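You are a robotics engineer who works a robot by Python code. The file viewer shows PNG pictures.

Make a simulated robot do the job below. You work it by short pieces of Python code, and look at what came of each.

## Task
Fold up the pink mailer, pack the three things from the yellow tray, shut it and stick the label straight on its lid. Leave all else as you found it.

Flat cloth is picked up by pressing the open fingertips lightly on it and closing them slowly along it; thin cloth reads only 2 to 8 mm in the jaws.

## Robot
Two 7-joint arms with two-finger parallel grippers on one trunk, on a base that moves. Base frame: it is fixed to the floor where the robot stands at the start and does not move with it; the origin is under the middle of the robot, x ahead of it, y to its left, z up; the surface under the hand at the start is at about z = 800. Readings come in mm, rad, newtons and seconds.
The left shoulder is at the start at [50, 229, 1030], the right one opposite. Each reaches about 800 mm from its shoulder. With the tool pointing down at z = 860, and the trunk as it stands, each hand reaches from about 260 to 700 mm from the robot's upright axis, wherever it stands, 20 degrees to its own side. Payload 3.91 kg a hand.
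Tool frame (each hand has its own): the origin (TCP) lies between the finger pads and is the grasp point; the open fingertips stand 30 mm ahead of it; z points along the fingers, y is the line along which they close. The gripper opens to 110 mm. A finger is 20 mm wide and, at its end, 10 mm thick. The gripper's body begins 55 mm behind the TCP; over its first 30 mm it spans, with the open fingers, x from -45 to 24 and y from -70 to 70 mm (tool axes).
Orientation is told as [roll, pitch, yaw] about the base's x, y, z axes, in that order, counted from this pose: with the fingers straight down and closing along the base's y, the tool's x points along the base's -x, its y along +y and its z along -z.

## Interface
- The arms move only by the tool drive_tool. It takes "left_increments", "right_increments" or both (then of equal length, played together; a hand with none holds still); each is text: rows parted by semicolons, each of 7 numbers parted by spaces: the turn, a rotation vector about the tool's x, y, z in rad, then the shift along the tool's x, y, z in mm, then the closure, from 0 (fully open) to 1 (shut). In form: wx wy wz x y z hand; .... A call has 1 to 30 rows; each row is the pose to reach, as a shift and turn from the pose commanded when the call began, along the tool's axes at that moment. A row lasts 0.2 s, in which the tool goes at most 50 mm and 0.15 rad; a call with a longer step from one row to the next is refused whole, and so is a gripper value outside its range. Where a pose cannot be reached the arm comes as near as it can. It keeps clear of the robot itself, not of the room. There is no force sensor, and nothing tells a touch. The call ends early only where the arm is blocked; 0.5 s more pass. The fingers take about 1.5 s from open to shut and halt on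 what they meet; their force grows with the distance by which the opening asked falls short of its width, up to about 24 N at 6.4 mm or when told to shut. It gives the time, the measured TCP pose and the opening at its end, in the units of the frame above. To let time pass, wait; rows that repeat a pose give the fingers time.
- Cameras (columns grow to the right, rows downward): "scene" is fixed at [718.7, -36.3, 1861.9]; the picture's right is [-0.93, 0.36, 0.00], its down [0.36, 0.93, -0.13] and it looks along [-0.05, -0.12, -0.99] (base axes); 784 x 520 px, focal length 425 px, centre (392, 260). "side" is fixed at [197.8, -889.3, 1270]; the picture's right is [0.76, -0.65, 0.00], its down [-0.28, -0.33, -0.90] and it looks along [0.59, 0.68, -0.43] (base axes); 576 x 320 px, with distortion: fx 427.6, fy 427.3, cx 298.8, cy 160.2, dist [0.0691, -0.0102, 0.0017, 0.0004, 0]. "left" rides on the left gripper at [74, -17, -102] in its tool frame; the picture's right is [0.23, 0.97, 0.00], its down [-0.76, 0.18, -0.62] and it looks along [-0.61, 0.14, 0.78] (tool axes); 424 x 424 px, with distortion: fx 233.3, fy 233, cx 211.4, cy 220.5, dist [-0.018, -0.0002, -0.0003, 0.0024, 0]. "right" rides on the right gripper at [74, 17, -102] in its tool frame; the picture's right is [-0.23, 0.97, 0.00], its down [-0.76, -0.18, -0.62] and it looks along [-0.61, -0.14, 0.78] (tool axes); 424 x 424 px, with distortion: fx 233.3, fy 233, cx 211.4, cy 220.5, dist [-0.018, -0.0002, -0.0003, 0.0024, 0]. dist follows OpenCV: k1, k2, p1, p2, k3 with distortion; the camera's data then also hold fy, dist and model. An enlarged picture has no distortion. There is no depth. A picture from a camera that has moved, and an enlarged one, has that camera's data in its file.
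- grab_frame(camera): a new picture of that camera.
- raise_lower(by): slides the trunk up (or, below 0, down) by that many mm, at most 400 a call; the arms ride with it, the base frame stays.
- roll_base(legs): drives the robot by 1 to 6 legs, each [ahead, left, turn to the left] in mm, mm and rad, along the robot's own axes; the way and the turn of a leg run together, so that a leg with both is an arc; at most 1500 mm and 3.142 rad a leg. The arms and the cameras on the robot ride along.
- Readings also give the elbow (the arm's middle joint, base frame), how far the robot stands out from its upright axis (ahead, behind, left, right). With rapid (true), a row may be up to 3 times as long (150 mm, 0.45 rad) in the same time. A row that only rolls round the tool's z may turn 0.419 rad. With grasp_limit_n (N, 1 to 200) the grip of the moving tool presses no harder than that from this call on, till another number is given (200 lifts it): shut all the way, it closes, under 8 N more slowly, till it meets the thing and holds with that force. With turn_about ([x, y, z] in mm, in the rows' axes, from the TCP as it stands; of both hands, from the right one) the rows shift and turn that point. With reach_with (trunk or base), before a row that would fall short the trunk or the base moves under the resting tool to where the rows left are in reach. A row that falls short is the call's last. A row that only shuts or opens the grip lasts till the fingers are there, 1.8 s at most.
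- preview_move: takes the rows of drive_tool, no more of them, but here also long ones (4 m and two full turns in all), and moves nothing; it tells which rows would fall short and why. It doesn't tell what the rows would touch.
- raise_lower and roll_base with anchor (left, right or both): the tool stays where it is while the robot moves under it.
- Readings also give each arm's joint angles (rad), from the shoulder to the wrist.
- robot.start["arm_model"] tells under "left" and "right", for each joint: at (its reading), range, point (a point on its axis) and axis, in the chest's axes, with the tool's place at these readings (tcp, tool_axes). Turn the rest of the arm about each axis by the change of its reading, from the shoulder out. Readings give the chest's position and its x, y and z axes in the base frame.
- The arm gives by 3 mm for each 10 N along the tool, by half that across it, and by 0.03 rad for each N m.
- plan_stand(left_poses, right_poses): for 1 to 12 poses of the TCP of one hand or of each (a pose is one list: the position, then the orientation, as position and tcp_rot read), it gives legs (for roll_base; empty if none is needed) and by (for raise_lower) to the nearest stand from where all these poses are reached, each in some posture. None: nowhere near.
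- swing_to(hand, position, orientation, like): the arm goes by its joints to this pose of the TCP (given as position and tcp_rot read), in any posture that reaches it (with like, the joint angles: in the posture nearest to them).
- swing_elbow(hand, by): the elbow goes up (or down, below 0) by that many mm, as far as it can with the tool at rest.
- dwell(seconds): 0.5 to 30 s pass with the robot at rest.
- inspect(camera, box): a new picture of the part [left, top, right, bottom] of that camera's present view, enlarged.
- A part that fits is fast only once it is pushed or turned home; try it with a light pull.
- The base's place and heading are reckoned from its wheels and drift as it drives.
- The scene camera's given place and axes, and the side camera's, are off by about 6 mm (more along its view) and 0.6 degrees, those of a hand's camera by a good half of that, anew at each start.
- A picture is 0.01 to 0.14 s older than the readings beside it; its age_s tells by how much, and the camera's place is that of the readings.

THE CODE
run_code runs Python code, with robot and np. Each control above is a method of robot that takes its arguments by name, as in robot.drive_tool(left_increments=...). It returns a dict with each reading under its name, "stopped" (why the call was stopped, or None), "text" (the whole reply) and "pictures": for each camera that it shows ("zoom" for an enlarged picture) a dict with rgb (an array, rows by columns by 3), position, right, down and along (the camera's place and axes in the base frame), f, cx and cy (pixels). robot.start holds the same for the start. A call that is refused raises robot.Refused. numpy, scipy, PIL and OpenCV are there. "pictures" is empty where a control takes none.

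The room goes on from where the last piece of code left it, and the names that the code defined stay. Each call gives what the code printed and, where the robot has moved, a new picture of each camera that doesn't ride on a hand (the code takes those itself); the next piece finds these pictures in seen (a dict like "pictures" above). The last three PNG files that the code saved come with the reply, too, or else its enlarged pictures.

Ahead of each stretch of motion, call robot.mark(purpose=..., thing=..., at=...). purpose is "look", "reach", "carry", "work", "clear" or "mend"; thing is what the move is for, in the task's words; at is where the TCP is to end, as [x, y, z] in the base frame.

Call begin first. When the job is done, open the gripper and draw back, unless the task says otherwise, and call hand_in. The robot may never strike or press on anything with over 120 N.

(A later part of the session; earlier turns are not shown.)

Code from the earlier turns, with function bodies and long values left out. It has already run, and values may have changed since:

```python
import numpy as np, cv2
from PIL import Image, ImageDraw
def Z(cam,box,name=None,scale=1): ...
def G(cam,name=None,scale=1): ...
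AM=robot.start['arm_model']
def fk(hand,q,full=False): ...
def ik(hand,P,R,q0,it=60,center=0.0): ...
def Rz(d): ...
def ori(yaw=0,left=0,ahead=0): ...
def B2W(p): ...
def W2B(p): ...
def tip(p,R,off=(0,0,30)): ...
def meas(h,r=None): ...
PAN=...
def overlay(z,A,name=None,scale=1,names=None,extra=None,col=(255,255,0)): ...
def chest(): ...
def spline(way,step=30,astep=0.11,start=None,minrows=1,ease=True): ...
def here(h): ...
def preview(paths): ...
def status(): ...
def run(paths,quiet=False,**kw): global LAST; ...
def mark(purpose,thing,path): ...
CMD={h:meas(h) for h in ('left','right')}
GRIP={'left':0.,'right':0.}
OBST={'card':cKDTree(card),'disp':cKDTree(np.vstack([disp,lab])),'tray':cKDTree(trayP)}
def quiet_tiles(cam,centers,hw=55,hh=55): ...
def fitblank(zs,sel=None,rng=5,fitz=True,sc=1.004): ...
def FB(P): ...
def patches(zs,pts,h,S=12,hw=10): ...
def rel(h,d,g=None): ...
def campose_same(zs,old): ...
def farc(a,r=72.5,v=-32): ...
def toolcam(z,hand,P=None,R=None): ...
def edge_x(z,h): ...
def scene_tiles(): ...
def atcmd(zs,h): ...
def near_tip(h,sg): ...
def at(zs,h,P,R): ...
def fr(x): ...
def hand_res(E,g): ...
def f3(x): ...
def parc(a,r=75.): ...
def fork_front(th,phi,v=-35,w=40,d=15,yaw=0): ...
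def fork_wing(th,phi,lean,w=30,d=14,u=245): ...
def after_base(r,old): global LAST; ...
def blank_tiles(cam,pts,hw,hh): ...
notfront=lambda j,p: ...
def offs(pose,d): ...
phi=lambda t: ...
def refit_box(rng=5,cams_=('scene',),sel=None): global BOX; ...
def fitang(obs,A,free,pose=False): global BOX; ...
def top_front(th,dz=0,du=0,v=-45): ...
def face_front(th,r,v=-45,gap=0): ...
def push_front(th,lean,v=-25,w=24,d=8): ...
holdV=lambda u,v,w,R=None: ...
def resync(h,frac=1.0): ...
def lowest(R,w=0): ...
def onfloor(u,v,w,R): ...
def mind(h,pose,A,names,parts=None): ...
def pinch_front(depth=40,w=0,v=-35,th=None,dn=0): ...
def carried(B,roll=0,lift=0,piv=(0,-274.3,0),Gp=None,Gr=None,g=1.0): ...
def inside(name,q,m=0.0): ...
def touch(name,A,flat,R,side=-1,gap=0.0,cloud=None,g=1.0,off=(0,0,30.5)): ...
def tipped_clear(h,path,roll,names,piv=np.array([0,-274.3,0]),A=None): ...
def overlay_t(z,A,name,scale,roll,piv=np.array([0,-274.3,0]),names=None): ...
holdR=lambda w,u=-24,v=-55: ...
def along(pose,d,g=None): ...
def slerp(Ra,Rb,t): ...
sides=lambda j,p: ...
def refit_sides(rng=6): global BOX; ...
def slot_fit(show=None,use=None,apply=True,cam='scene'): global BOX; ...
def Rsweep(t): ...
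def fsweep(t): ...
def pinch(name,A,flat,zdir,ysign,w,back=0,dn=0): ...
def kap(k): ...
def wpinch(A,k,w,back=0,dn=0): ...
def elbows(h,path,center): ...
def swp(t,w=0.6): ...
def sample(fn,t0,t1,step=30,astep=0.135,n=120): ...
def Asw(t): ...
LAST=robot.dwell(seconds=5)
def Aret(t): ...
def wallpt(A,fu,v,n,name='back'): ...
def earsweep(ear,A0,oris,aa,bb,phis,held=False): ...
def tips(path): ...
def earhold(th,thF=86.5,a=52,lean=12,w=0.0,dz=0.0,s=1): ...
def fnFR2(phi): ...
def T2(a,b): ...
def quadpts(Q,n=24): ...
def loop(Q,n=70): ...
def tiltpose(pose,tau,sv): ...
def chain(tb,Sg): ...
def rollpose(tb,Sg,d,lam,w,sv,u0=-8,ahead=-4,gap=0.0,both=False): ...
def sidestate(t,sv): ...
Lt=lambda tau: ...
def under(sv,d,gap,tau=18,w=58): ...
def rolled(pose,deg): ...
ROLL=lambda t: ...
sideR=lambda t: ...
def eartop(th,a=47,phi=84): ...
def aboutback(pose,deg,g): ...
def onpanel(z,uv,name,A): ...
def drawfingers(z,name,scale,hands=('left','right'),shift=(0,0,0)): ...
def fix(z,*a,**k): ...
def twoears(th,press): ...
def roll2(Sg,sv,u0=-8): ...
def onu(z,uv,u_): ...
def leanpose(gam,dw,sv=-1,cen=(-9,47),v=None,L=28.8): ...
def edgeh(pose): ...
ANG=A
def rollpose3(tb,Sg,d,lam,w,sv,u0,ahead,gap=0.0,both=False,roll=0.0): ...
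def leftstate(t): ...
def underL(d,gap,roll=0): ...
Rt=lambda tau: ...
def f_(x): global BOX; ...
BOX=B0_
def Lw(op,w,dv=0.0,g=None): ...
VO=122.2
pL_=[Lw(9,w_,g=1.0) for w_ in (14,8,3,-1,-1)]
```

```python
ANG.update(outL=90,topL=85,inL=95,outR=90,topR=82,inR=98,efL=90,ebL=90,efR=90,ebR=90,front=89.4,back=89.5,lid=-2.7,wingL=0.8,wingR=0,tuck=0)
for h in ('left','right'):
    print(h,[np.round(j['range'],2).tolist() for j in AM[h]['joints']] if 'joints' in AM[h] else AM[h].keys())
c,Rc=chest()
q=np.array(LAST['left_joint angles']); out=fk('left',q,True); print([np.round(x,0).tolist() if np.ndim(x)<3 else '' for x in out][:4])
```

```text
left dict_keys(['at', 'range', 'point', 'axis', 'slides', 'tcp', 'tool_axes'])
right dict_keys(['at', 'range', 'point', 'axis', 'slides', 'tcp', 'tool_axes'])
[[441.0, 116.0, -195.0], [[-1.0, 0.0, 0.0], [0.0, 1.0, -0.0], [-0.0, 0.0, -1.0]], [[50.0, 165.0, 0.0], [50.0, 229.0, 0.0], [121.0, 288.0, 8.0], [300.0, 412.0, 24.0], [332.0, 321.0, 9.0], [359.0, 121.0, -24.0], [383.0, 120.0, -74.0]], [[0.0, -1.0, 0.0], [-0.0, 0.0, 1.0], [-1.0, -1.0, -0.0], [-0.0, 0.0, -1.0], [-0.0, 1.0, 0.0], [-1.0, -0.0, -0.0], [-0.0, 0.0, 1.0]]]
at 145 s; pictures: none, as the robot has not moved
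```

```python
def evalpath(h,path,q0=None,dz=0.0,center=0.0,show=True,tag=''):
    c,Rc=chest(); c=c+[0,0,dz]; q=np.array(LAST[h+'_joint angles'] if q0 is None else q0); rg=np.array(AM[h]['range']); mm=(9,0,0); em=0; ez=[]; jump=0; Q=[]
    for i,(P,R,g) in enumerate(path):
        qn,e,a,pts=ik(h,(P-c)@Rc,Rc.T@R,q,20,center); jump=max(jump,np.abs(qn-q).max()); q=qn; m=np.minimum(q-rg[:,0],rg[:,1]-q)
        if m.min()<mm[0]: mm=(round(float(m.min()),2),'j%d'%(m.argmin()+1),i)
        em=max(em,e+200*a); ez.append(pts[3]@Rc.T+c); Q.append(q)
    ez=np.array(ez)
    if show: print(tag,h,'margin',mm,'err',round(em,1),'jump',round(jump,2),'elbow z',ez[:,2].min().round(),'end',ez[-1].round().tolist(),q.round(2).tolist())
    return q
print(np.round(AM['left']['range'],2).tolist())
def wingpose(sv,phi,al,w=0.0,back=0.0,ang=38,xy=(90,42),A0=None):
    n='wingL' if sv>0 else 'wingR'; A=dict(A0 or ANG); A[n]=phi; A['lid']=180-A['back']-al
    return pinch(n,A,(150.6+xy[0],sv*(108.8+xy[1])),(-np.sin(np.radians(ang)),-sv*np.cos(np.radians(ang))),-sv,w,back=back)
def tuckpose(psi,ys,w=0.0,back=0.0,ang=0,sv=1,dv=(42,88)):
    return pinch('tuck',dict(ANG,tuck=psi),(299+dv[0],sv*dv[1]),(-np.sin(np.radians(ang)),-sv*np.cos(np.radians(ang))),ys,w,back=back)
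def via(h,start,*way,**k): return spline([start]+list(way),**k)
print((Rz(-BOX[2])@wingpose(1,95,48)[1]).round(2),(Rz(-BOX[2])@wingpose(-1,95,48)[1]).round(2))
B_now=list(BOX)
for X in (558,630,660):
    BOX=[X,0,0]
    l0=(*tip((8.5,117,100),ori(0,0,-26)),0.8)
    for ys in (1,-1):
        for ang in (0,30):
            p=via('left',here('left'),l0,tuckpose(0,ys,30,40,ang),tuckpose(0,ys,0,0,ang)); n1=len(p)
            p+=sample(lambda t:tuckpose(t,ys,0,0,ang),0,130)[0]; p2=via('left',p[-1],tuckpose(65,ys,30,50,ang),wingpose(1,0,92,30,50)); 
            evalpath('left',p+p2,tag=f'X{X} ys{ys} ang{ang} rows {n1},{len(p2)}')
BOX=B_now
```

```text
[[-1.15, 2.97], [-0.4, 2.57], [-2.57, 2.57], [0.03, 2.51], [-2.86, 2.86], [-2.01, 2.01], [-3.0, 3.0]]
[[ 0.07 -0.06  1.  ]
 [-0.05  1.    0.07]
 [-1.   -0.06  0.07]] [[ 0.07  0.06  1.  ]
 [ 0.05  1.   -0.07]
 [-1.    0.06  0.07]]
X558 ys1 ang0 rows 31,33 left margin (0.0, 'j5', 27) err 0.0 jump 0.13 elbow z 900.0 end [394.0, 440.0, 982.0] [1.28, 0.79, -0.74, 1.35, 2.03, -1.67, -0.9]
X558 ys1 ang30 rows 27,35 left margin (0.34, 'j4', 51) err 0.0 jump 0.29 elbow z 810.0 end [392.0, 443.0, 987.0] [1.31, 0.8, -0.78, 1.35, 2.06, -1.64, -0.91]
X558 ys-1 ang0 rows 25,25 left margin (0.0, 'j7', 40) err 1.4 jump 0.54 elbow z 810.0 end [426.0, 370.0, 924.0] [1.1, 0.48, -0.18, 1.35, 1.62, -2.01, -0.81]
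X558 ys-1 ang30 rows 23,23 left margin (0.0, 'j7', 38) err 4.8 jump 0.64 elbow z 745.0 end [426.0, 370.0, 924.0] [1.1, 0.48, -0.18, 1.35, 1.62, -2.01, -0.81]
X630 ys1 ang0 rows 31,33 left margin (0.1, 'j5', 28) err 0.0 jump 0.14 elbow z 909.0 end [438.0, 387.0, 1018.0] [1.47, 0.58, -0.87, 0.87, 1.97, -1.74, -1.12]
X630 ys1 ang30 rows 28,35 left margin (0.23, 'j6', 18) err 0.0 jump 0.24 elbow z 818.0 end [438.0, 387.0, 1017.0] [1.46, 0.58, -0.86, 0.87, 1.96, -1.74, -1.12]
X630 ys-1 ang0 rows 25,25 left margin (0.0, 'j7', 39) err 114.5 jump 0.64 elbow z 822.0 end [459.0, 334.0, 978.0] [1.32, 0.36, -0.21, 0.87, 1.4, -2.01, -1.09]
X630 ys-1 ang30 rows 24,23 left margin (0.0, 'j7', 39) err 92.6 jump 0.6 elbow z 765.0 end [459.0, 334.0, 978.0] [1.32, 0.36, -0.21, 0.87, 1.4, -2.01, -1.09]
X660 ys1 ang0 rows 32,33 left margin (0.0, 'j4', 25) err 75.6 jump 0.58 elbow z 1022.0 end [473.0, 285.0, 1080.0] [1.74, 0.24, -1.86, 0.03, 2.75, -1.89, -1.54]
X660 ys1 ang30 rows 29,35 left margin (0.0, 'j4', 27) err 197.5 jump 0.31 elbow z 977.0 end [470.0, 288.0, 1094.0] [1.73, 0.24, -0.77, 0.03, 1.66, -1.9, -1.53]
X660 ys-1 ang0 rows 26,25 left margin (0.0, 'j7', 40) err 162.2 jump 0.57 elbow z 826.0 end [467.0, 324.0, 1026.0] [1.49, 0.33, -0.38, 0.54, 1.43, -1.93, -1.26]
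X660 ys-1 ang30 rows 24,23 left margin (0.0, 'j7', 39) err 130.6 jump 0.49 elbow z 764.0 end [465.0, 329.0, 1029.0] [1.5, 0.36, -0.48, 0.54, 1.53, -1.9, -1.26]
at 145 s; pictures: none, as the robot has not moved
```

```python
def wingpath(sv,ang=38,al1=48,xy=(90,42)):
    return [wingpose(sv,0,93,30,b,ang,xy) for b in (50,25,0)]+sample(lambda t:wingpose(sv,t,93,0,0,ang,xy),0,95)[0]+sample(lambda t:wingpose(sv,95,t,0,0,ang,xy),93,al1)[0]+[wingpose(sv,95,al1,20,b,ang,xy) for b in (20,45)]
qL0=[1.28,0.79,-0.74,1.35,2.03,-1.67,-0.9]
for X in (558,590,620):
  for dz in (0,70,130):
    BOX=[X,0,0]
    for ang in (38,):
        p=wingpath(1,ang); c,Rc=chest(); q,_,_,_=ik('left',(p[0][0]-c-[0,0,dz])@Rc,Rc.T@p[0][1],np.array(qL0),80,0.02)
        evalpath('left',p,q,dz,tag=f'X{X} dz{dz} ang{ang} q0 {q.round(1).tolist()}')
BOX=B_now
print(np.round(AM['right']['range'],2).tolist())
```

```text
X558 dz0 ang38 q0 [1.3, 0.8, -0.8, 1.3, 2.1, -1.7, -0.9] left margin (0.0, 'j4', 19) err 2.3 jump 0.44 elbow z 846.0 end [380.0, 365.0, 846.0] [0.85, 0.51, -1.72, 2.51, -0.96, -2.01, 1.36]
X558 dz70 ang38 q0 [1.1, 0.8, -0.8, 1.4, 2.0, -1.6, -1.0] left margin (0.0, 'j6', 23) err 0.0 jump 0.25 elbow z 916.0 end [376.0, 371.0, 916.0] [0.86, 0.53, -1.92, 2.35, -1.0, -2.01, 1.61]
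X558 dz130 ang38 q0 [1.0, 0.8, -0.8, 1.4, 2.0, -1.5, -1.1] left margin (0.14, 'j6', 15) err 0.0 jump 0.27 elbow z 930.0 end [308.0, 384.0, 930.0] [0.54, 0.59, -1.73, 2.17, -1.18, -1.77, 1.67]
X590 dz0 ang38 q0 [1.4, 0.7, -0.8, 1.1, 2.0, -1.7, -1.0] left margin (0.0, 'j6', 22) err 0.0 jump 0.25 elbow z 886.0 end [405.0, 372.0, 886.0] [1.03, 0.54, -1.77, 2.46, -0.77, -2.0, 1.52]
X590 dz70 ang38 q0 [1.2, 0.7, -0.8, 1.2, 2.0, -1.6, -1.1] left margin (0.1, 'j6', 23) err 0.0 jump 0.25 elbow z 925.0 end [378.0, 379.0, 925.0] [0.88, 0.56, -1.84, 2.3, -0.92, -1.91, 1.65]
X590 dz130 ang38 q0 [1.1, 0.7, -0.8, 1.2, 2.0, -1.6, -1.2] left margin (0.23, 'j6', 15) err 0.0 jump 0.27 elbow z 934.0 end [314.0, 385.0, 934.0] [0.57, 0.59, -1.66, 2.12, -1.11, -1.69, 1.69]
X620 dz0 ang38 q0 [1.5, 0.6, -0.9, 0.9, 2.0, -1.7, -1.1] left margin (0.02, 'j6', 23) err 0.0 jump 0.24 elbow z 929.0 end [426.0, 374.0, 929.0] [1.2, 0.54, -1.85, 2.39, -0.6, -1.99, 1.68]
X620 dz70 ang38 q0 [1.3, 0.6, -0.8, 1.0, 2.0, -1.7, -1.2] left margin (0.2, 'j6', 23) err 0.0 jump 0.25 elbow z 926.0 end [376.0, 384.0, 926.0] [0.87, 0.58, -1.75, 2.24, -0.86, -1.8, 1.67]
X620 dz130 ang38 q0 [1.2, 0.6, -0.8, 1.0, 1.9, -1.6, -1.2] left margin (0.3, 'j6', 15) err 0.0 jump 0.27 elbow z 938.0 end [321.0, 384.0, 938.0] [0.59, 0.58, -1.59, 2.07, -1.05, -1.61, 1.71]
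[[-1.15, 2.97], [-0.4, 2.57], [-2.57, 2.57], [0.03, 2.51], [-2.86, 2.86], [-2.01, 2.01], [-3.0, 3.0]]
at 145 s; pictures: none, as the robot has not moved
```

```python
BOX=[603,0,0]
l0=(*tip((8.5,117,132),ori(0,0,-26)),1-24/110)
qraise=evalpath('left',[(l0[0]-[0,0,120],l0[1],l0[2])],show=False)
WG=dict(ang=48,xy=(82,42))
for ys in (1,-1):
    for ang in (0,15,30,45):
        p=via('left',l0,tuckpose(0,ys,30,45,ang),tuckpose(0,ys,0,0,ang),astep=0.14); n1=len(p)
        p+=sample(lambda t:tuckpose(t,ys,0,0,ang),0,130)[0]; n2=len(p)-n1
        p2=via('left',p[-1],tuckpose(75,ys,30,10,ang),tuckpose(65,ys,30,45,ang),wingpose(1,0,93,30,55,**WG),astep=0.14)
        evalpath('left',p+p2,qraise,120,tag=f'ys{ys} ang{ang} rows {n1},{n2},{len(p2)}')
print((tuckpose(0,1)[1]).round(2),(tuckpose(130,1)[1]).round(2),wingpose(1,0,93,**WG)[1].round(2))
BOX=B_now
```

```text
ys1 ang0 rows 22,17,27 left margin (0.0, 'j5', 19) err 0.0 jump 0.13 elbow z 985.0 end [413.0, 415.0, 1092.0] [1.28, 0.69, -0.99, 1.15, 1.9, -1.58, -1.11]
ys1 ang15 rows 20,17,27 left margin (0.22, 'j5', 17) err 0.0 jump 0.17 elbow z 943.0 end [414.0, 412.0, 1086.0] [1.26, 0.68, -0.93, 1.15, 1.86, -1.6, -1.1]
ys1 ang30 rows 19,17,28 left margin (0.4, 'j6', 63) err 0.0 jump 0.24 elbow z 890.0 end [414.0, 411.0, 1085.0] [1.25, 0.68, -0.92, 1.15, 1.85, -1.61, -1.1]
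ys1 ang45 rows 18,17,29 left margin (0.0, 'j3', 46) err 0.0 jump 0.47 elbow z 880.0 end [413.0, 403.0, 1241.0] [1.97, 0.64, -2.34, 1.15, -0.27, 1.19, 1.62]
ys-1 ang0 rows 17,17,21 left margin (0.0, 'j7', 29) err 232.3 jump 0.44 elbow z 871.0 end [422.0, 374.0, 1040.0] [1.08, 0.51, -0.49, 1.15, 1.52, -1.83, -1.08]
ys-1 ang15 rows 16,17,20 left margin (0.0, 'j7', 28) err 257.5 jump 0.58 elbow z 853.0 end [431.0, 331.0, 1016.0] [1.02, 0.35, -0.18, 1.15, 1.23, -2.01, -1.12]
ys-1 ang30 rows 16,17,19 left margin (0.0, 'j7', 29) err 271.8 jump 0.68 elbow z 843.0 end [431.0, 331.0, 1016.0] [1.02, 0.35, -0.18, 1.15, 1.23, -2.01, -1.12]
ys-1 ang45 rows 15,17,19 left margin (0.34, 'j4', 40) err 0.0 jump 0.5 elbow z 884.0 end [409.0, 425.0, 1193.0] [1.77, 0.74, -1.91, 1.15, 2.52, -1.27, -1.34]
[[ 0.06 -1.    0.  ]
 [ 0.    0.   -1.  ]
 [ 1.    0.06  0.  ]] [[-0.8  0.6  0. ]
 [ 0.   0.  -1. ]
 [-0.6 -0.8  0. ]] [[-0.04  1.   -0.04]
 [ 0.74  0.   -0.67]
 [-0.67 -0.05 -0.74]]
at 145 s; pictures: none, as the robot has not moved
```

```python
import inspect as _insp
names=[k for k,v in globals().items() if callable(v) and getattr(v,'__module__',None) in (None,'__main__',globals().get('__name__'))]
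print(names)
status()
```

```text
['save', 'zoom', 'grab', 'camK', 'camR', 'proj', 'ray', 'onz', 'tri', 'ortho', 'ztiles', 'src', 'pinkness', 'mkF', 'F0', 'prof_u', 'prof_v', 'rpy2R', 'R2rpy', 'fix', 'pj', 'edge_obs', 'samples', 'collect', 'tool_pts', 'edge_res', 'hand_res', 'prior', 'f', 'Z', 'G', 'plane', 'line2', 'fk', 'ik', 'Rx', 'Ry', 'Rz', 'ori', 'test', 'tip', 'raw_tiles', 'jitter', 'f2', 'B2W', 'W2B', 'tipof', 'meas', 'mir', 'neg', 'ptf', 'ppt', 'pdist', 'overlay', '_box', '_cyl', 'hand_parts', 'hand_cloud', 'chest', 'check', 'spline', 'here', 'go', 'rows', 'pad', 'preview', 'status', 'run', 'mark', 'quad', 'holdL', 'shiftcmd', 'quiet_tiles', 'fitblank', 'FB', 'patches', 'rel', 'campose_same', 'farc', 'toolcam', 'edge_x', 'scene_tiles', 'atcmd', 'near_tip', 'at', 'fr', 'f3', 'parc', 'fork_front', 'fork_wing', 'phi', 'after_base', 'blank_tiles', 'notfront', 'offs', 'refit_box', 'fitang', 'push_front', 'top_front', 'face_front', 'holdV', 'resync', 'lowest', 'onfloor', 'mind', 'pinch_front', 'carried', 'inside', 'touch', 'holdR', 'Rsweep', 'tipped_clear', 'overlay_t', 'along', 'slerp', 'sides', 'refit_sides', 'slot_fit', 'fsweep', 'pinch', 'kap', 'wpinch', 'elbows', 'Asw', 'swp', 'sample', 'Aret', 'wallpt', 'earsweep', 'tips', 'fnB', 'stB', 'fnF', 'stF', 'earhold', 'fnBR', 'stBR', 'fnFR', 'stFR', 'fnFR2', 'T2', 'quadpts', 'loop', 'tiltpose', 'chain', 'rollpose', 'sidestate', 'Lt', 'under', 'rolled', 'ROLL', 'sideR', 'eartop', 'aboutback', 'onpanel', 'drawfingers', '_fix0', 'twoears', 'roll2', 'onu', 'leanpose', 'edgeh', 'rollpose3', 'leftstate', 'underL', 'Rt', 'f_', 'Lw', 'evalpath', 'wingpose', 'tuckpose', 'via', 'wingpath']
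left tip [  8.6 116.5  11.7] meas-cmd [ 0.3 -1.3 12.3] [0.003 0.002 0.002] w 9.5 q [1.68, 0.69, -1.78, 2.14, 1.12, -1.34, 1.46]
right tip [   1.3 -116.9   16.3] meas-cmd [0.7 0.6 7.4] [ 0.003 -0.    -0.001] w 9.0 q [2.05, 0.55, -2.15, 2.21, -1.9, 1.14, -1.35]
at 145 s; pictures: none, as the robot has not moved
```

```python
import dis
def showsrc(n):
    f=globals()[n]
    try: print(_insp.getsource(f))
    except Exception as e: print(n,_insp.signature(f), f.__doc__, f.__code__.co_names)
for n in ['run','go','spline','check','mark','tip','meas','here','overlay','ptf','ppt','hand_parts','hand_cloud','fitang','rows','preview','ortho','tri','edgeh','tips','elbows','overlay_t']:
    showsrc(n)
print(ANG,BOX,OBST)
zs=Z('scene',[300,150,560,330],'a.png')
zd=G('side','b.png',2)
zc=G('scene','c.png',1.5)
```

```text
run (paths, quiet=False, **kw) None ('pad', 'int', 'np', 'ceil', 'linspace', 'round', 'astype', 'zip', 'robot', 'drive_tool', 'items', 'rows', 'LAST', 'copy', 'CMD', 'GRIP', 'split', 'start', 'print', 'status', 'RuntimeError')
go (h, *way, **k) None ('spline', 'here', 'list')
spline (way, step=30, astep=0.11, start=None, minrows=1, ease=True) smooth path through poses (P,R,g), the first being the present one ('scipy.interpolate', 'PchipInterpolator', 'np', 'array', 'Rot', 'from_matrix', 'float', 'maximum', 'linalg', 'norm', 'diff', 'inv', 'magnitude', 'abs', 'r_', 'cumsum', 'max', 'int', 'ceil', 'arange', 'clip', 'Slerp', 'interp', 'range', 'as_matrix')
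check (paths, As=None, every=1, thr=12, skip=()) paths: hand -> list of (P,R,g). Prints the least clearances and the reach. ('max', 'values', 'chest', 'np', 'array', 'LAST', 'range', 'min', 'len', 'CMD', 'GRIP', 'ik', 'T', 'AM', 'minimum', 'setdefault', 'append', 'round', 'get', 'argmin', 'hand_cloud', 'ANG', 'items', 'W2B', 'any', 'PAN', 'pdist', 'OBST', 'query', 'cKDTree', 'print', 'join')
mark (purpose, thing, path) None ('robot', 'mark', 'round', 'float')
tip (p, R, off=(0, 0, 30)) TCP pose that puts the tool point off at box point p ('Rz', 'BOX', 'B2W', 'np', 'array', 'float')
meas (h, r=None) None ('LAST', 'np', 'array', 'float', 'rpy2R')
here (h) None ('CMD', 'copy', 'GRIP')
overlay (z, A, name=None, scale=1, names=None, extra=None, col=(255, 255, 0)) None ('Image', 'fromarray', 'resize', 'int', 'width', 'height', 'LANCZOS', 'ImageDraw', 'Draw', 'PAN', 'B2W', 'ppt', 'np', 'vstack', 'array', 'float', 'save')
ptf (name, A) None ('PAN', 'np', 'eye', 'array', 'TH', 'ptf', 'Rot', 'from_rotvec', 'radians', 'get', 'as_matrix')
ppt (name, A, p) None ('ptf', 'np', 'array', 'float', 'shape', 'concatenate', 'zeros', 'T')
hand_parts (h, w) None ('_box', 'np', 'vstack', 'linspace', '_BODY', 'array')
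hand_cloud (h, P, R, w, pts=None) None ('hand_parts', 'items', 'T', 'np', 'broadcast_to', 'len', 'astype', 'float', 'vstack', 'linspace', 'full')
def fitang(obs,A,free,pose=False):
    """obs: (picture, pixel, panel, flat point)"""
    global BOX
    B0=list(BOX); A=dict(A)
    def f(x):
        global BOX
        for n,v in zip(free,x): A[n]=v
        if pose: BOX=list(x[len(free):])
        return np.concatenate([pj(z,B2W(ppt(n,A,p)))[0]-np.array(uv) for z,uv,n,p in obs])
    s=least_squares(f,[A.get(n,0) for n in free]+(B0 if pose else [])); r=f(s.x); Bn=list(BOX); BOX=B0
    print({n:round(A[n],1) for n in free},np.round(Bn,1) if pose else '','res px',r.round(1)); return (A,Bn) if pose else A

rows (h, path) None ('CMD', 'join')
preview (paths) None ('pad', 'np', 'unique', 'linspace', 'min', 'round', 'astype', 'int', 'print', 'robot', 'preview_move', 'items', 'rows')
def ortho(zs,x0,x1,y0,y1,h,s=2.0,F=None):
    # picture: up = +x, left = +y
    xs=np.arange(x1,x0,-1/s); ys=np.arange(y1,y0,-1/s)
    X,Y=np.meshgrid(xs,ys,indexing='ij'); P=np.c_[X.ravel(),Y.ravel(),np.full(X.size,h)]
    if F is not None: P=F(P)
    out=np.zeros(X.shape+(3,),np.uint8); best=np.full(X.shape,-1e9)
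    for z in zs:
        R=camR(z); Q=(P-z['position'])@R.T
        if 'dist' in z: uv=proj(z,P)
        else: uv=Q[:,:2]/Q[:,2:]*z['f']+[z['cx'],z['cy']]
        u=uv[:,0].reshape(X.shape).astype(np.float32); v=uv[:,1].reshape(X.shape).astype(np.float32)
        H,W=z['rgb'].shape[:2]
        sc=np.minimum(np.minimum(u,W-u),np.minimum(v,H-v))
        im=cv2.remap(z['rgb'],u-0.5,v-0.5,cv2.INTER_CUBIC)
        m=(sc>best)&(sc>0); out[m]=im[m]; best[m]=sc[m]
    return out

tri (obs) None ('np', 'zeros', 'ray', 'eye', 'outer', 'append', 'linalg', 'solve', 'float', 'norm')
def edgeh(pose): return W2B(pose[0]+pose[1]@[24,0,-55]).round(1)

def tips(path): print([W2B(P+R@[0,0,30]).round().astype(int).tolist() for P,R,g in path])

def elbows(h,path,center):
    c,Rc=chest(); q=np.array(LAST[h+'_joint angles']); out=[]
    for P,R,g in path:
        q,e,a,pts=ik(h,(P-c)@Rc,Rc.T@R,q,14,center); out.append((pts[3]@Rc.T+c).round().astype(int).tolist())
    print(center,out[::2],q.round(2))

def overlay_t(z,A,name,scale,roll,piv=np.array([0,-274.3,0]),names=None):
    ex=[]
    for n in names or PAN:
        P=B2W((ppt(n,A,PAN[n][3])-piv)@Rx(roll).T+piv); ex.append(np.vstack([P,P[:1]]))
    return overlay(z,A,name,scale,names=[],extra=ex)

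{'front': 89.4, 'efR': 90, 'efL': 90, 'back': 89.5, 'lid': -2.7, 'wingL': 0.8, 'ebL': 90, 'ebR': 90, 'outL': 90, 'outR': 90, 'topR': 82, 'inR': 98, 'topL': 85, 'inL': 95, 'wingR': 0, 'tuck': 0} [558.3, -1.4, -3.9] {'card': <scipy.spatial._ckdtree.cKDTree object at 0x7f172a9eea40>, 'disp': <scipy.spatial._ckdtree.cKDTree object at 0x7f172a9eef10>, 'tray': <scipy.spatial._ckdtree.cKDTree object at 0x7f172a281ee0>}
at 145 s; pictures: a.png, b.png, c.png
```

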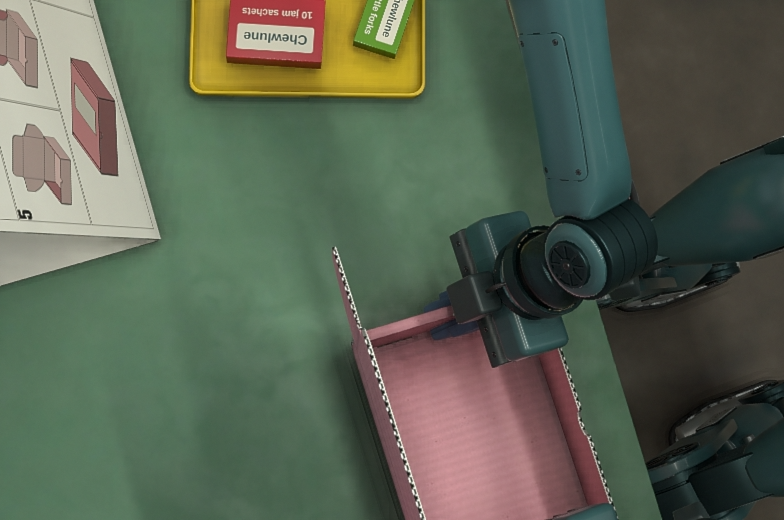

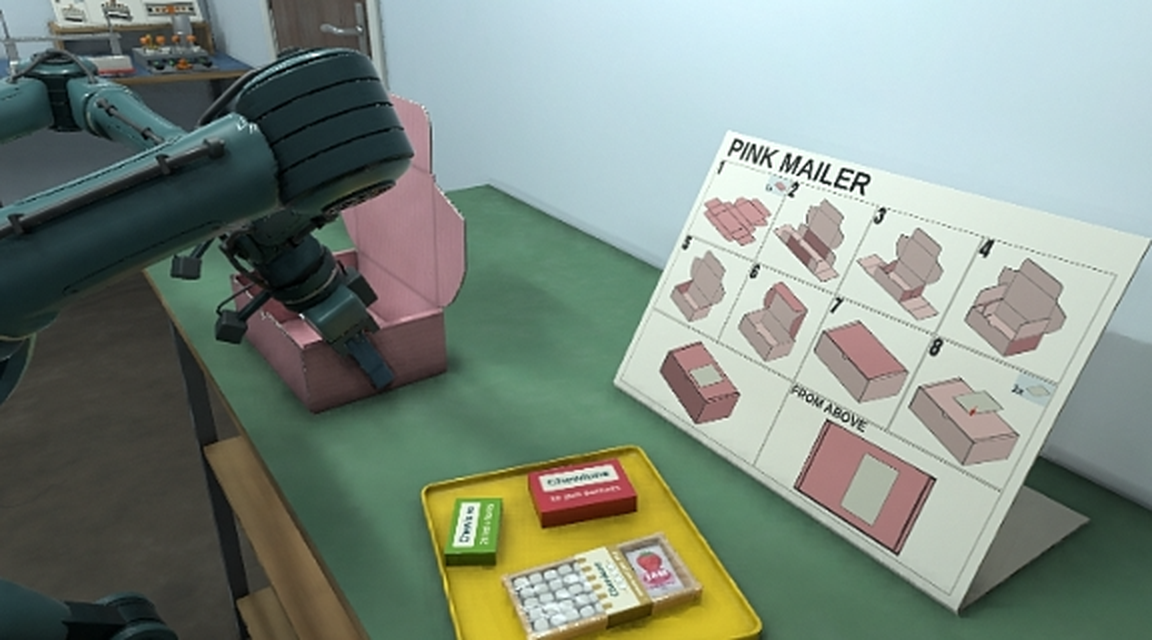

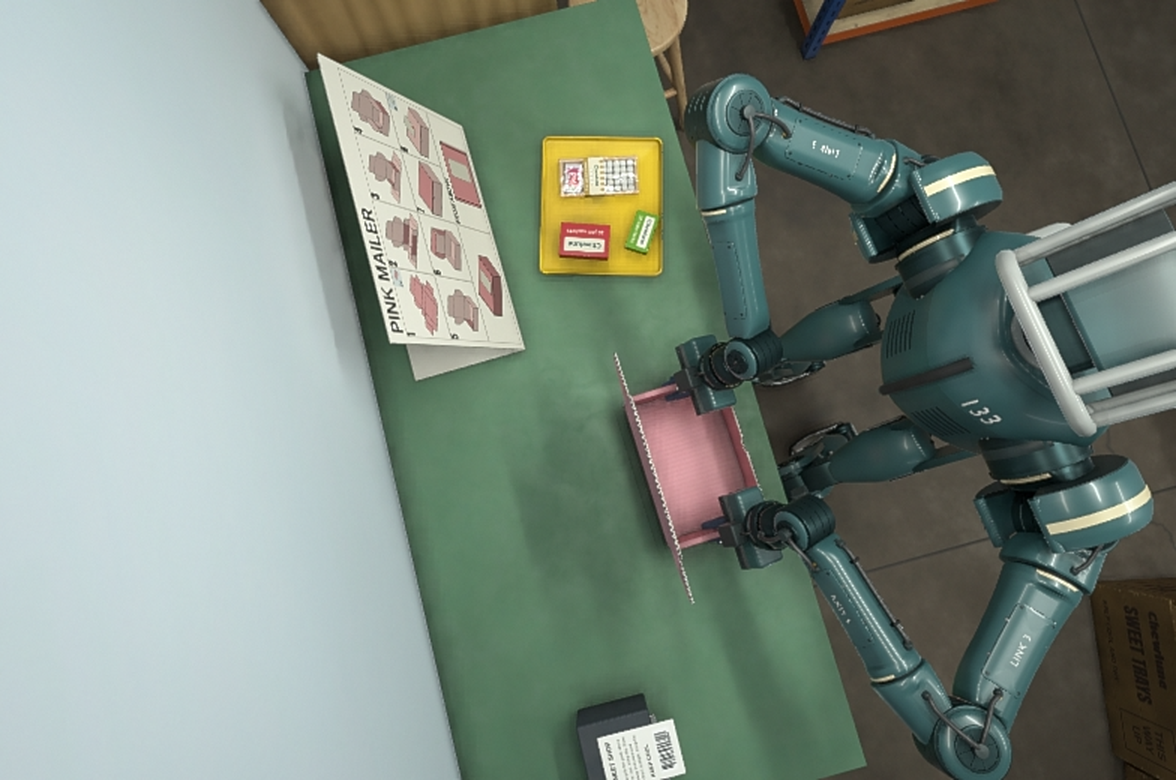

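```python
z1=Z('side',[300,125,500,300],'a.png',1.6)
zl=G('left','b.png',2)
zr=G('right','c.png',2)
```

```text
at 145 s; pictures: a.png, b.png, c.png
```

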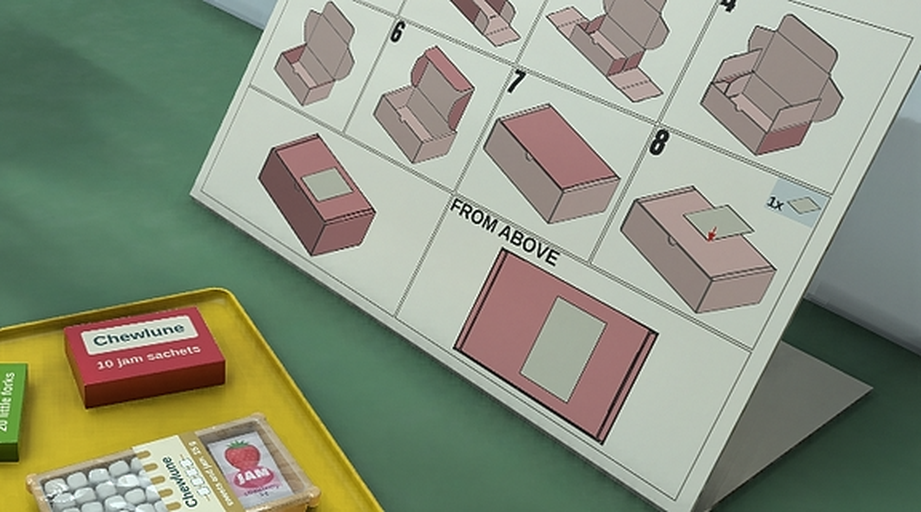

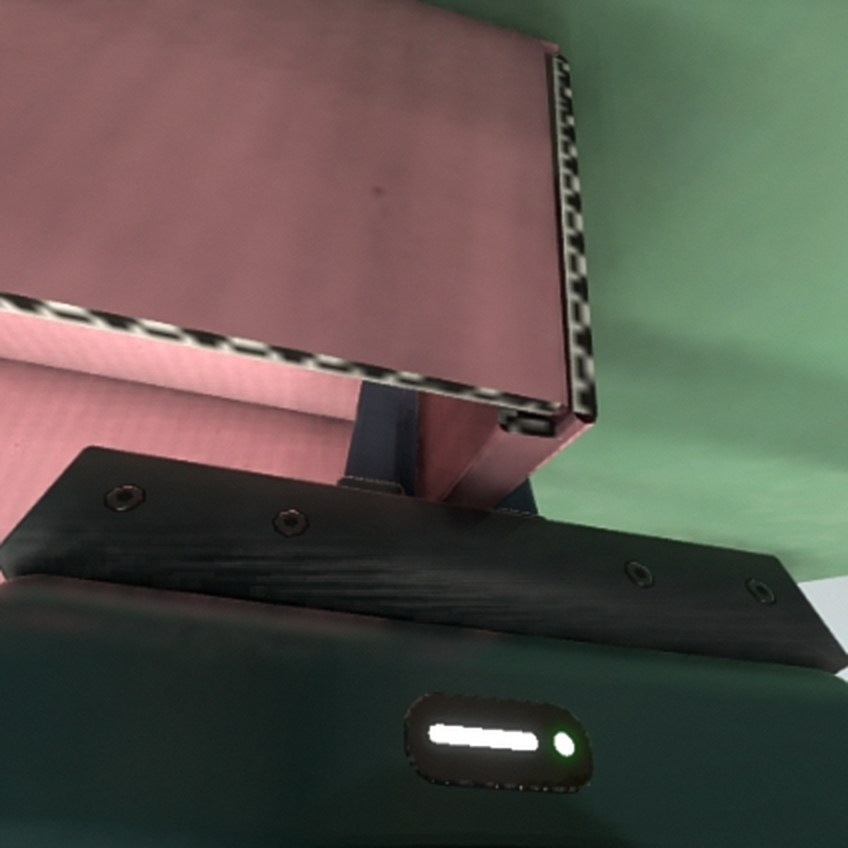

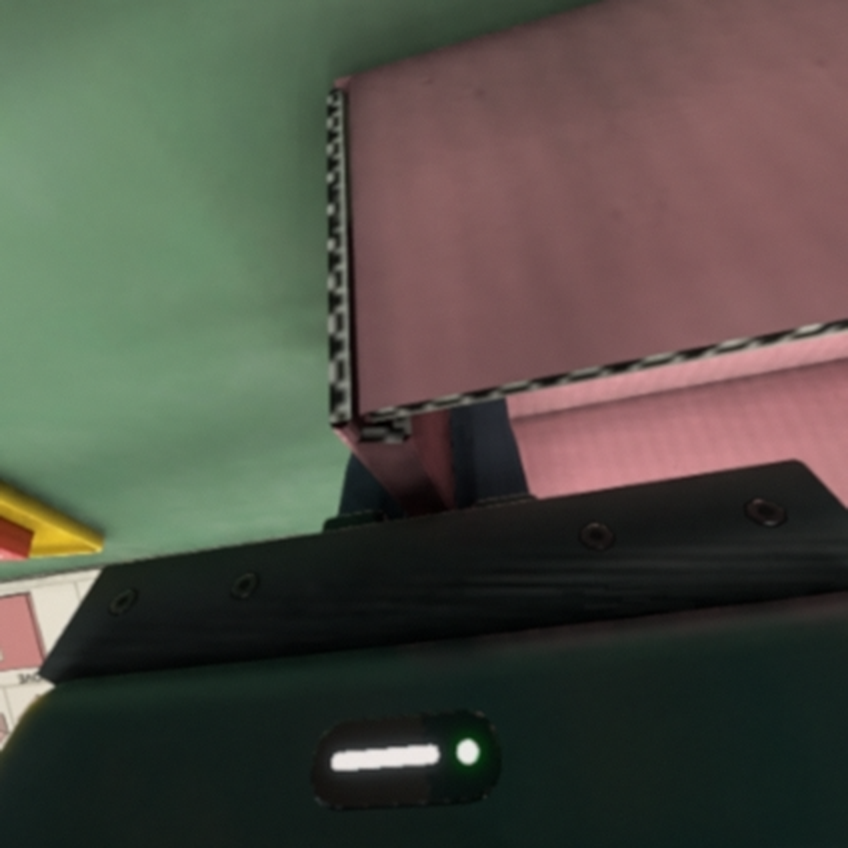

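```python
B0=list(BOX); B1=[603.0,0.0,0.0]
def inbox(P,R): return W2B(P),Rz(-BOX[2])@R
def frombox(p,Rb,B): return (Rz(B[2])@np.array(p)+np.array([B[0],B[1],0])+ (B2W(np.zeros(3))-np.array([BOX[0],BOX[1],0])),Rz(B[2])@Rb)
paths={}
for h in ['left','right']:
    P,R=meas(h); p,Rb=inbox(P,CMD[h][1]); p=p+[0,0,0.8]
    g=GRIP[h]
    pa=[(*frombox(p,Rb,B0),g)]
    for s in [0.2,0.55,0.85,1.0]:
        pa.append((*frombox(p,Rb,np.array(B0)+(np.array(B1)-B0)*s),g))
    paths[h]=pa
    print(h,P.round(1),[q[0].round(1).tolist() for q in pa])
print(GRIP)
preview(paths)
```

```text
left [561.7 115.  838.6] [[561.7, 115.0, 839.4], [569.1, 115.3, 839.4], [581.9, 115.8, 839.4], [593.0, 116.2, 839.4], [598.5, 116.4, 839.4]]
right [ 538.5 -117.3  843.2] [[538.5, -117.3, 844.0], [549.0, -117.3, 844.0], [567.4, -117.2, 844.0], [583.2, -117.1, 844.0], [591.1, -117.0, 844.0]]
{'left': 1.0, 'right': 1.0}
every row is in reach
at 145 s; pictures: scene, side
```

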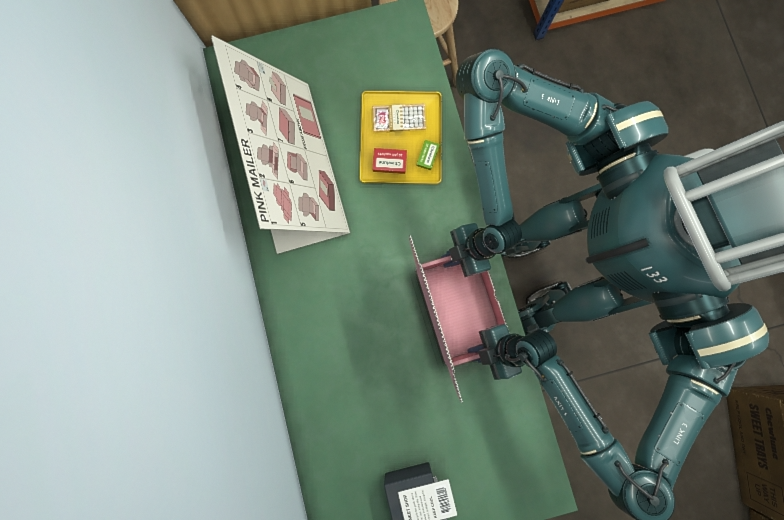

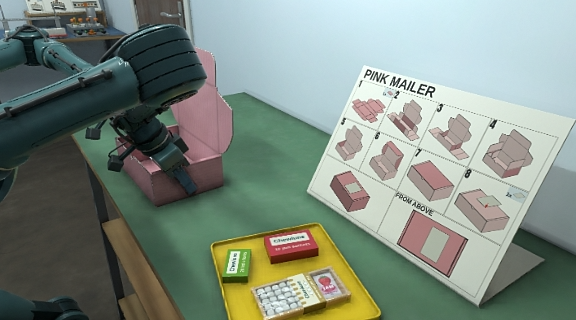

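```python
mark('carry','pink mailer',paths['right'])
run(paths)
BOX=list(B1)
P,R,g=here('left')
pa=[(P+np.array([0,-1.0,0]),R,1-28/110)]
mark('clear','pink mailer',pa)
run({'left':pa},grasp_limit_n=200)
zl=G('left','a.png',2)
zs=Z('scene',[380,240,540,400],'b.png',1.6)
zd=Z('side',[110,30,290,220],'c.png',2)
```

```text
t 146.8 chest [122.0, 1.3, 1034.5]
left tip [ 45.5 121.6  12.8] meas-cmd [0.5 0.5 0.4] [ 0.     0.007 -0.001] w 9.4 q [1.67, 0.65, -1.76, 2.0, 1.14, -1.34, 1.43]
right tip [  55.4 -114.    16.5] meas-cmd [ 1.6 -1.7 -0.7] [-0.004 -0.002 -0.001] w 9.0 q [2.03, 0.54, -2.16, 2.03, -1.86, 1.05, -1.58]
t 148.0 chest [122.0, 1.2, 1034.5]
left tip [  8.7 113.7  13. ] meas-cmd [ 0.  -1.6  0.5] [-0.004 -0.    -0.   ] w 28.2 q [1.67, 0.65, -1.76, 2.0, 1.13, -1.34, 1.44]
right tip [   3.3 -116.9   18.1] meas-cmd [2.  0.2 0.9] [-0.002 -0.002 -0.002] w 9.0 q [2.03, 0.54, -2.16, 2.03, -1.85, 1.05, -1.58]
at 148 s; pictures: scene, side, a.png, b.png, c.png
```

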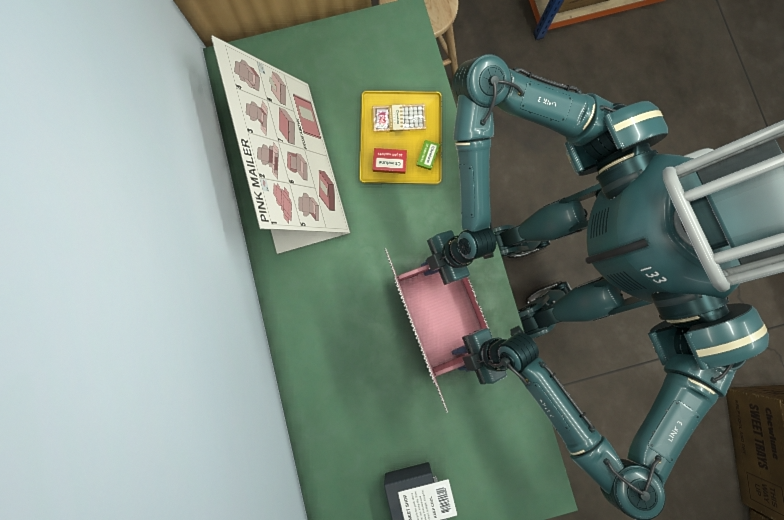

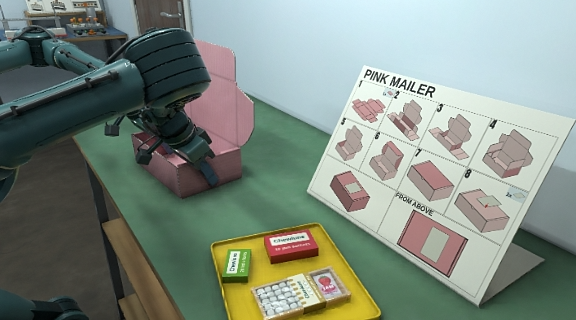

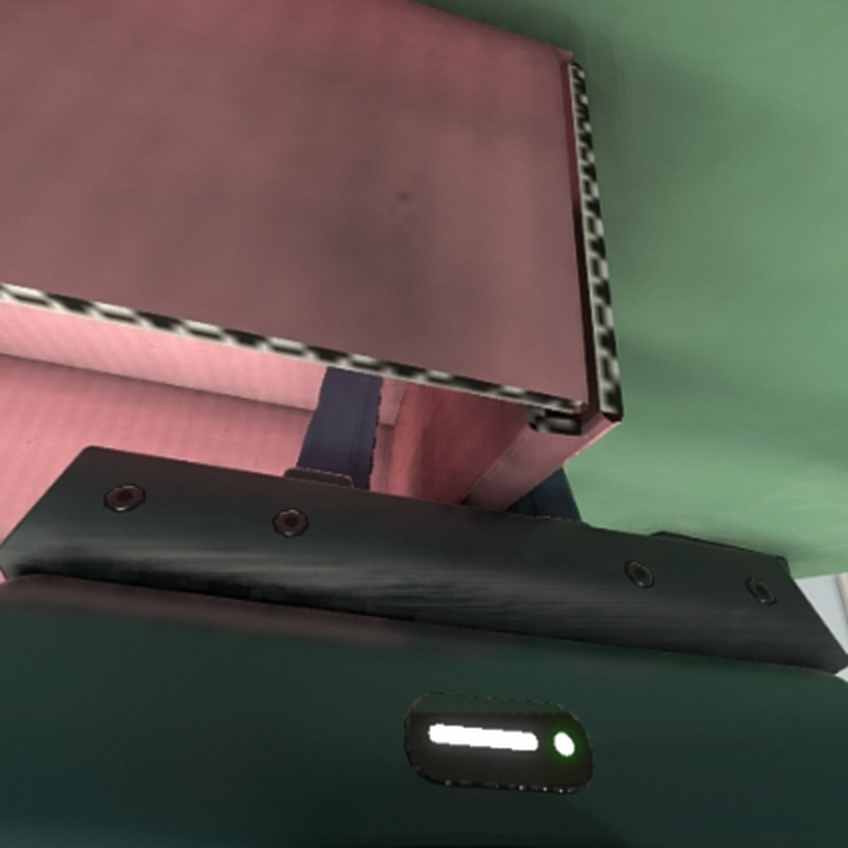

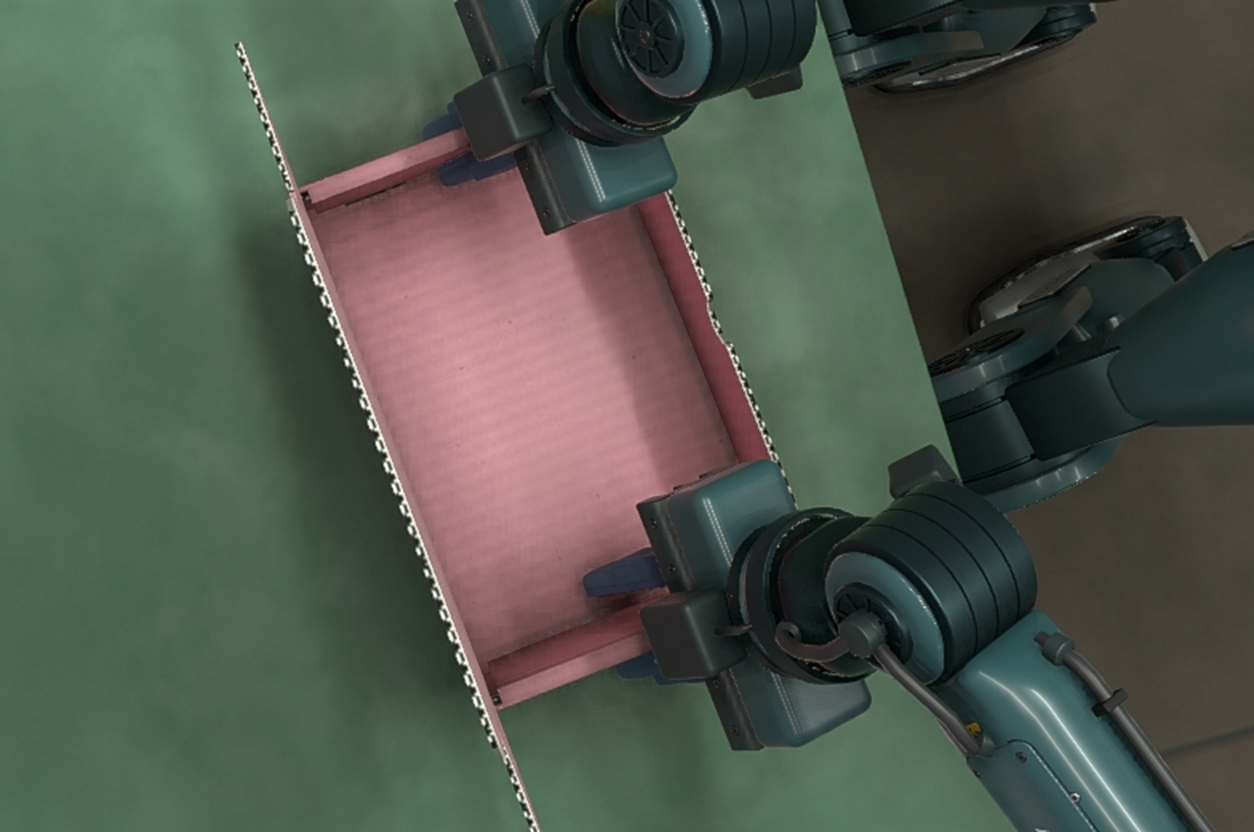

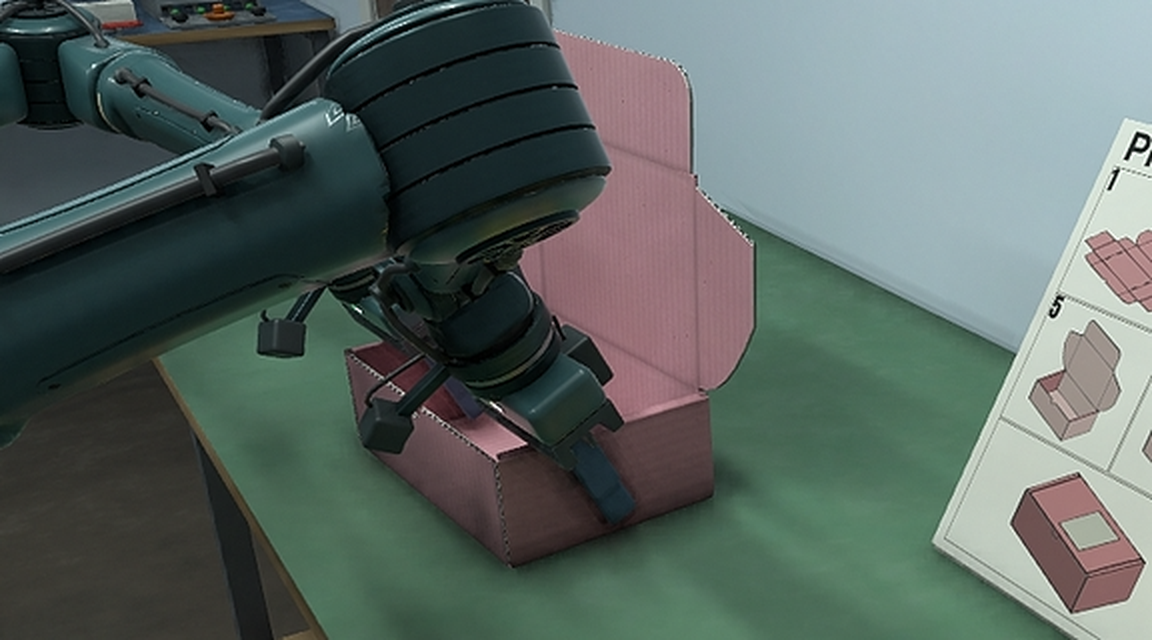

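```python
zL=Z('scene',[432,350,482,390],None)
zR=Z('scene',[408,258,458,298],None)
overlay(zL,ANG,'a.png',1.6,names=['inL','topL','outL','floor'] if 'floor' in PAN else ['inL','topL','outL'])
Image.fromarray(zL['rgb']).resize((zL['rgb'].shape[1]*8//5,zL['rgb'].shape[0]*8//5),Image.LANCZOS).save('b.png')
Image.fromarray(zR['rgb']).resize((zL['rgb'].shape[1]*8//5,zL['rgb'].shape[0]*8//5),Image.LANCZOS).save('c.png')
print(list(PAN)); 
for n in PAN: print(n,PAN[n][0],np.round(PAN[n][1],1),np.round(PAN[n][2],1),np.round(PAN[n][3],1).tolist())
```

```text
['floor', 'front', 'back', 'lid', 'tuck', 'wingL', 'ebL', 'efL', 'outL', 'topL', 'inL', 'wingR', 'ebR', 'efR', 'outR', 'topR', 'inR']
Traceback (most recent call last):
  File "code154", line 8, in <module>
    for n in PAN: print(n,PAN[n][0],np.round(PAN[n][1],1),np.round(PAN[n][2],1),np.round(PAN[n][3],1).tolist())
                                    ~~~~~~~~^^^^^^^^^^^^^
TypeError: unsupported operand type(s) for *: 'NoneType' and 'float'
at 148 s; pictures: a.png, b.png, c.png
```

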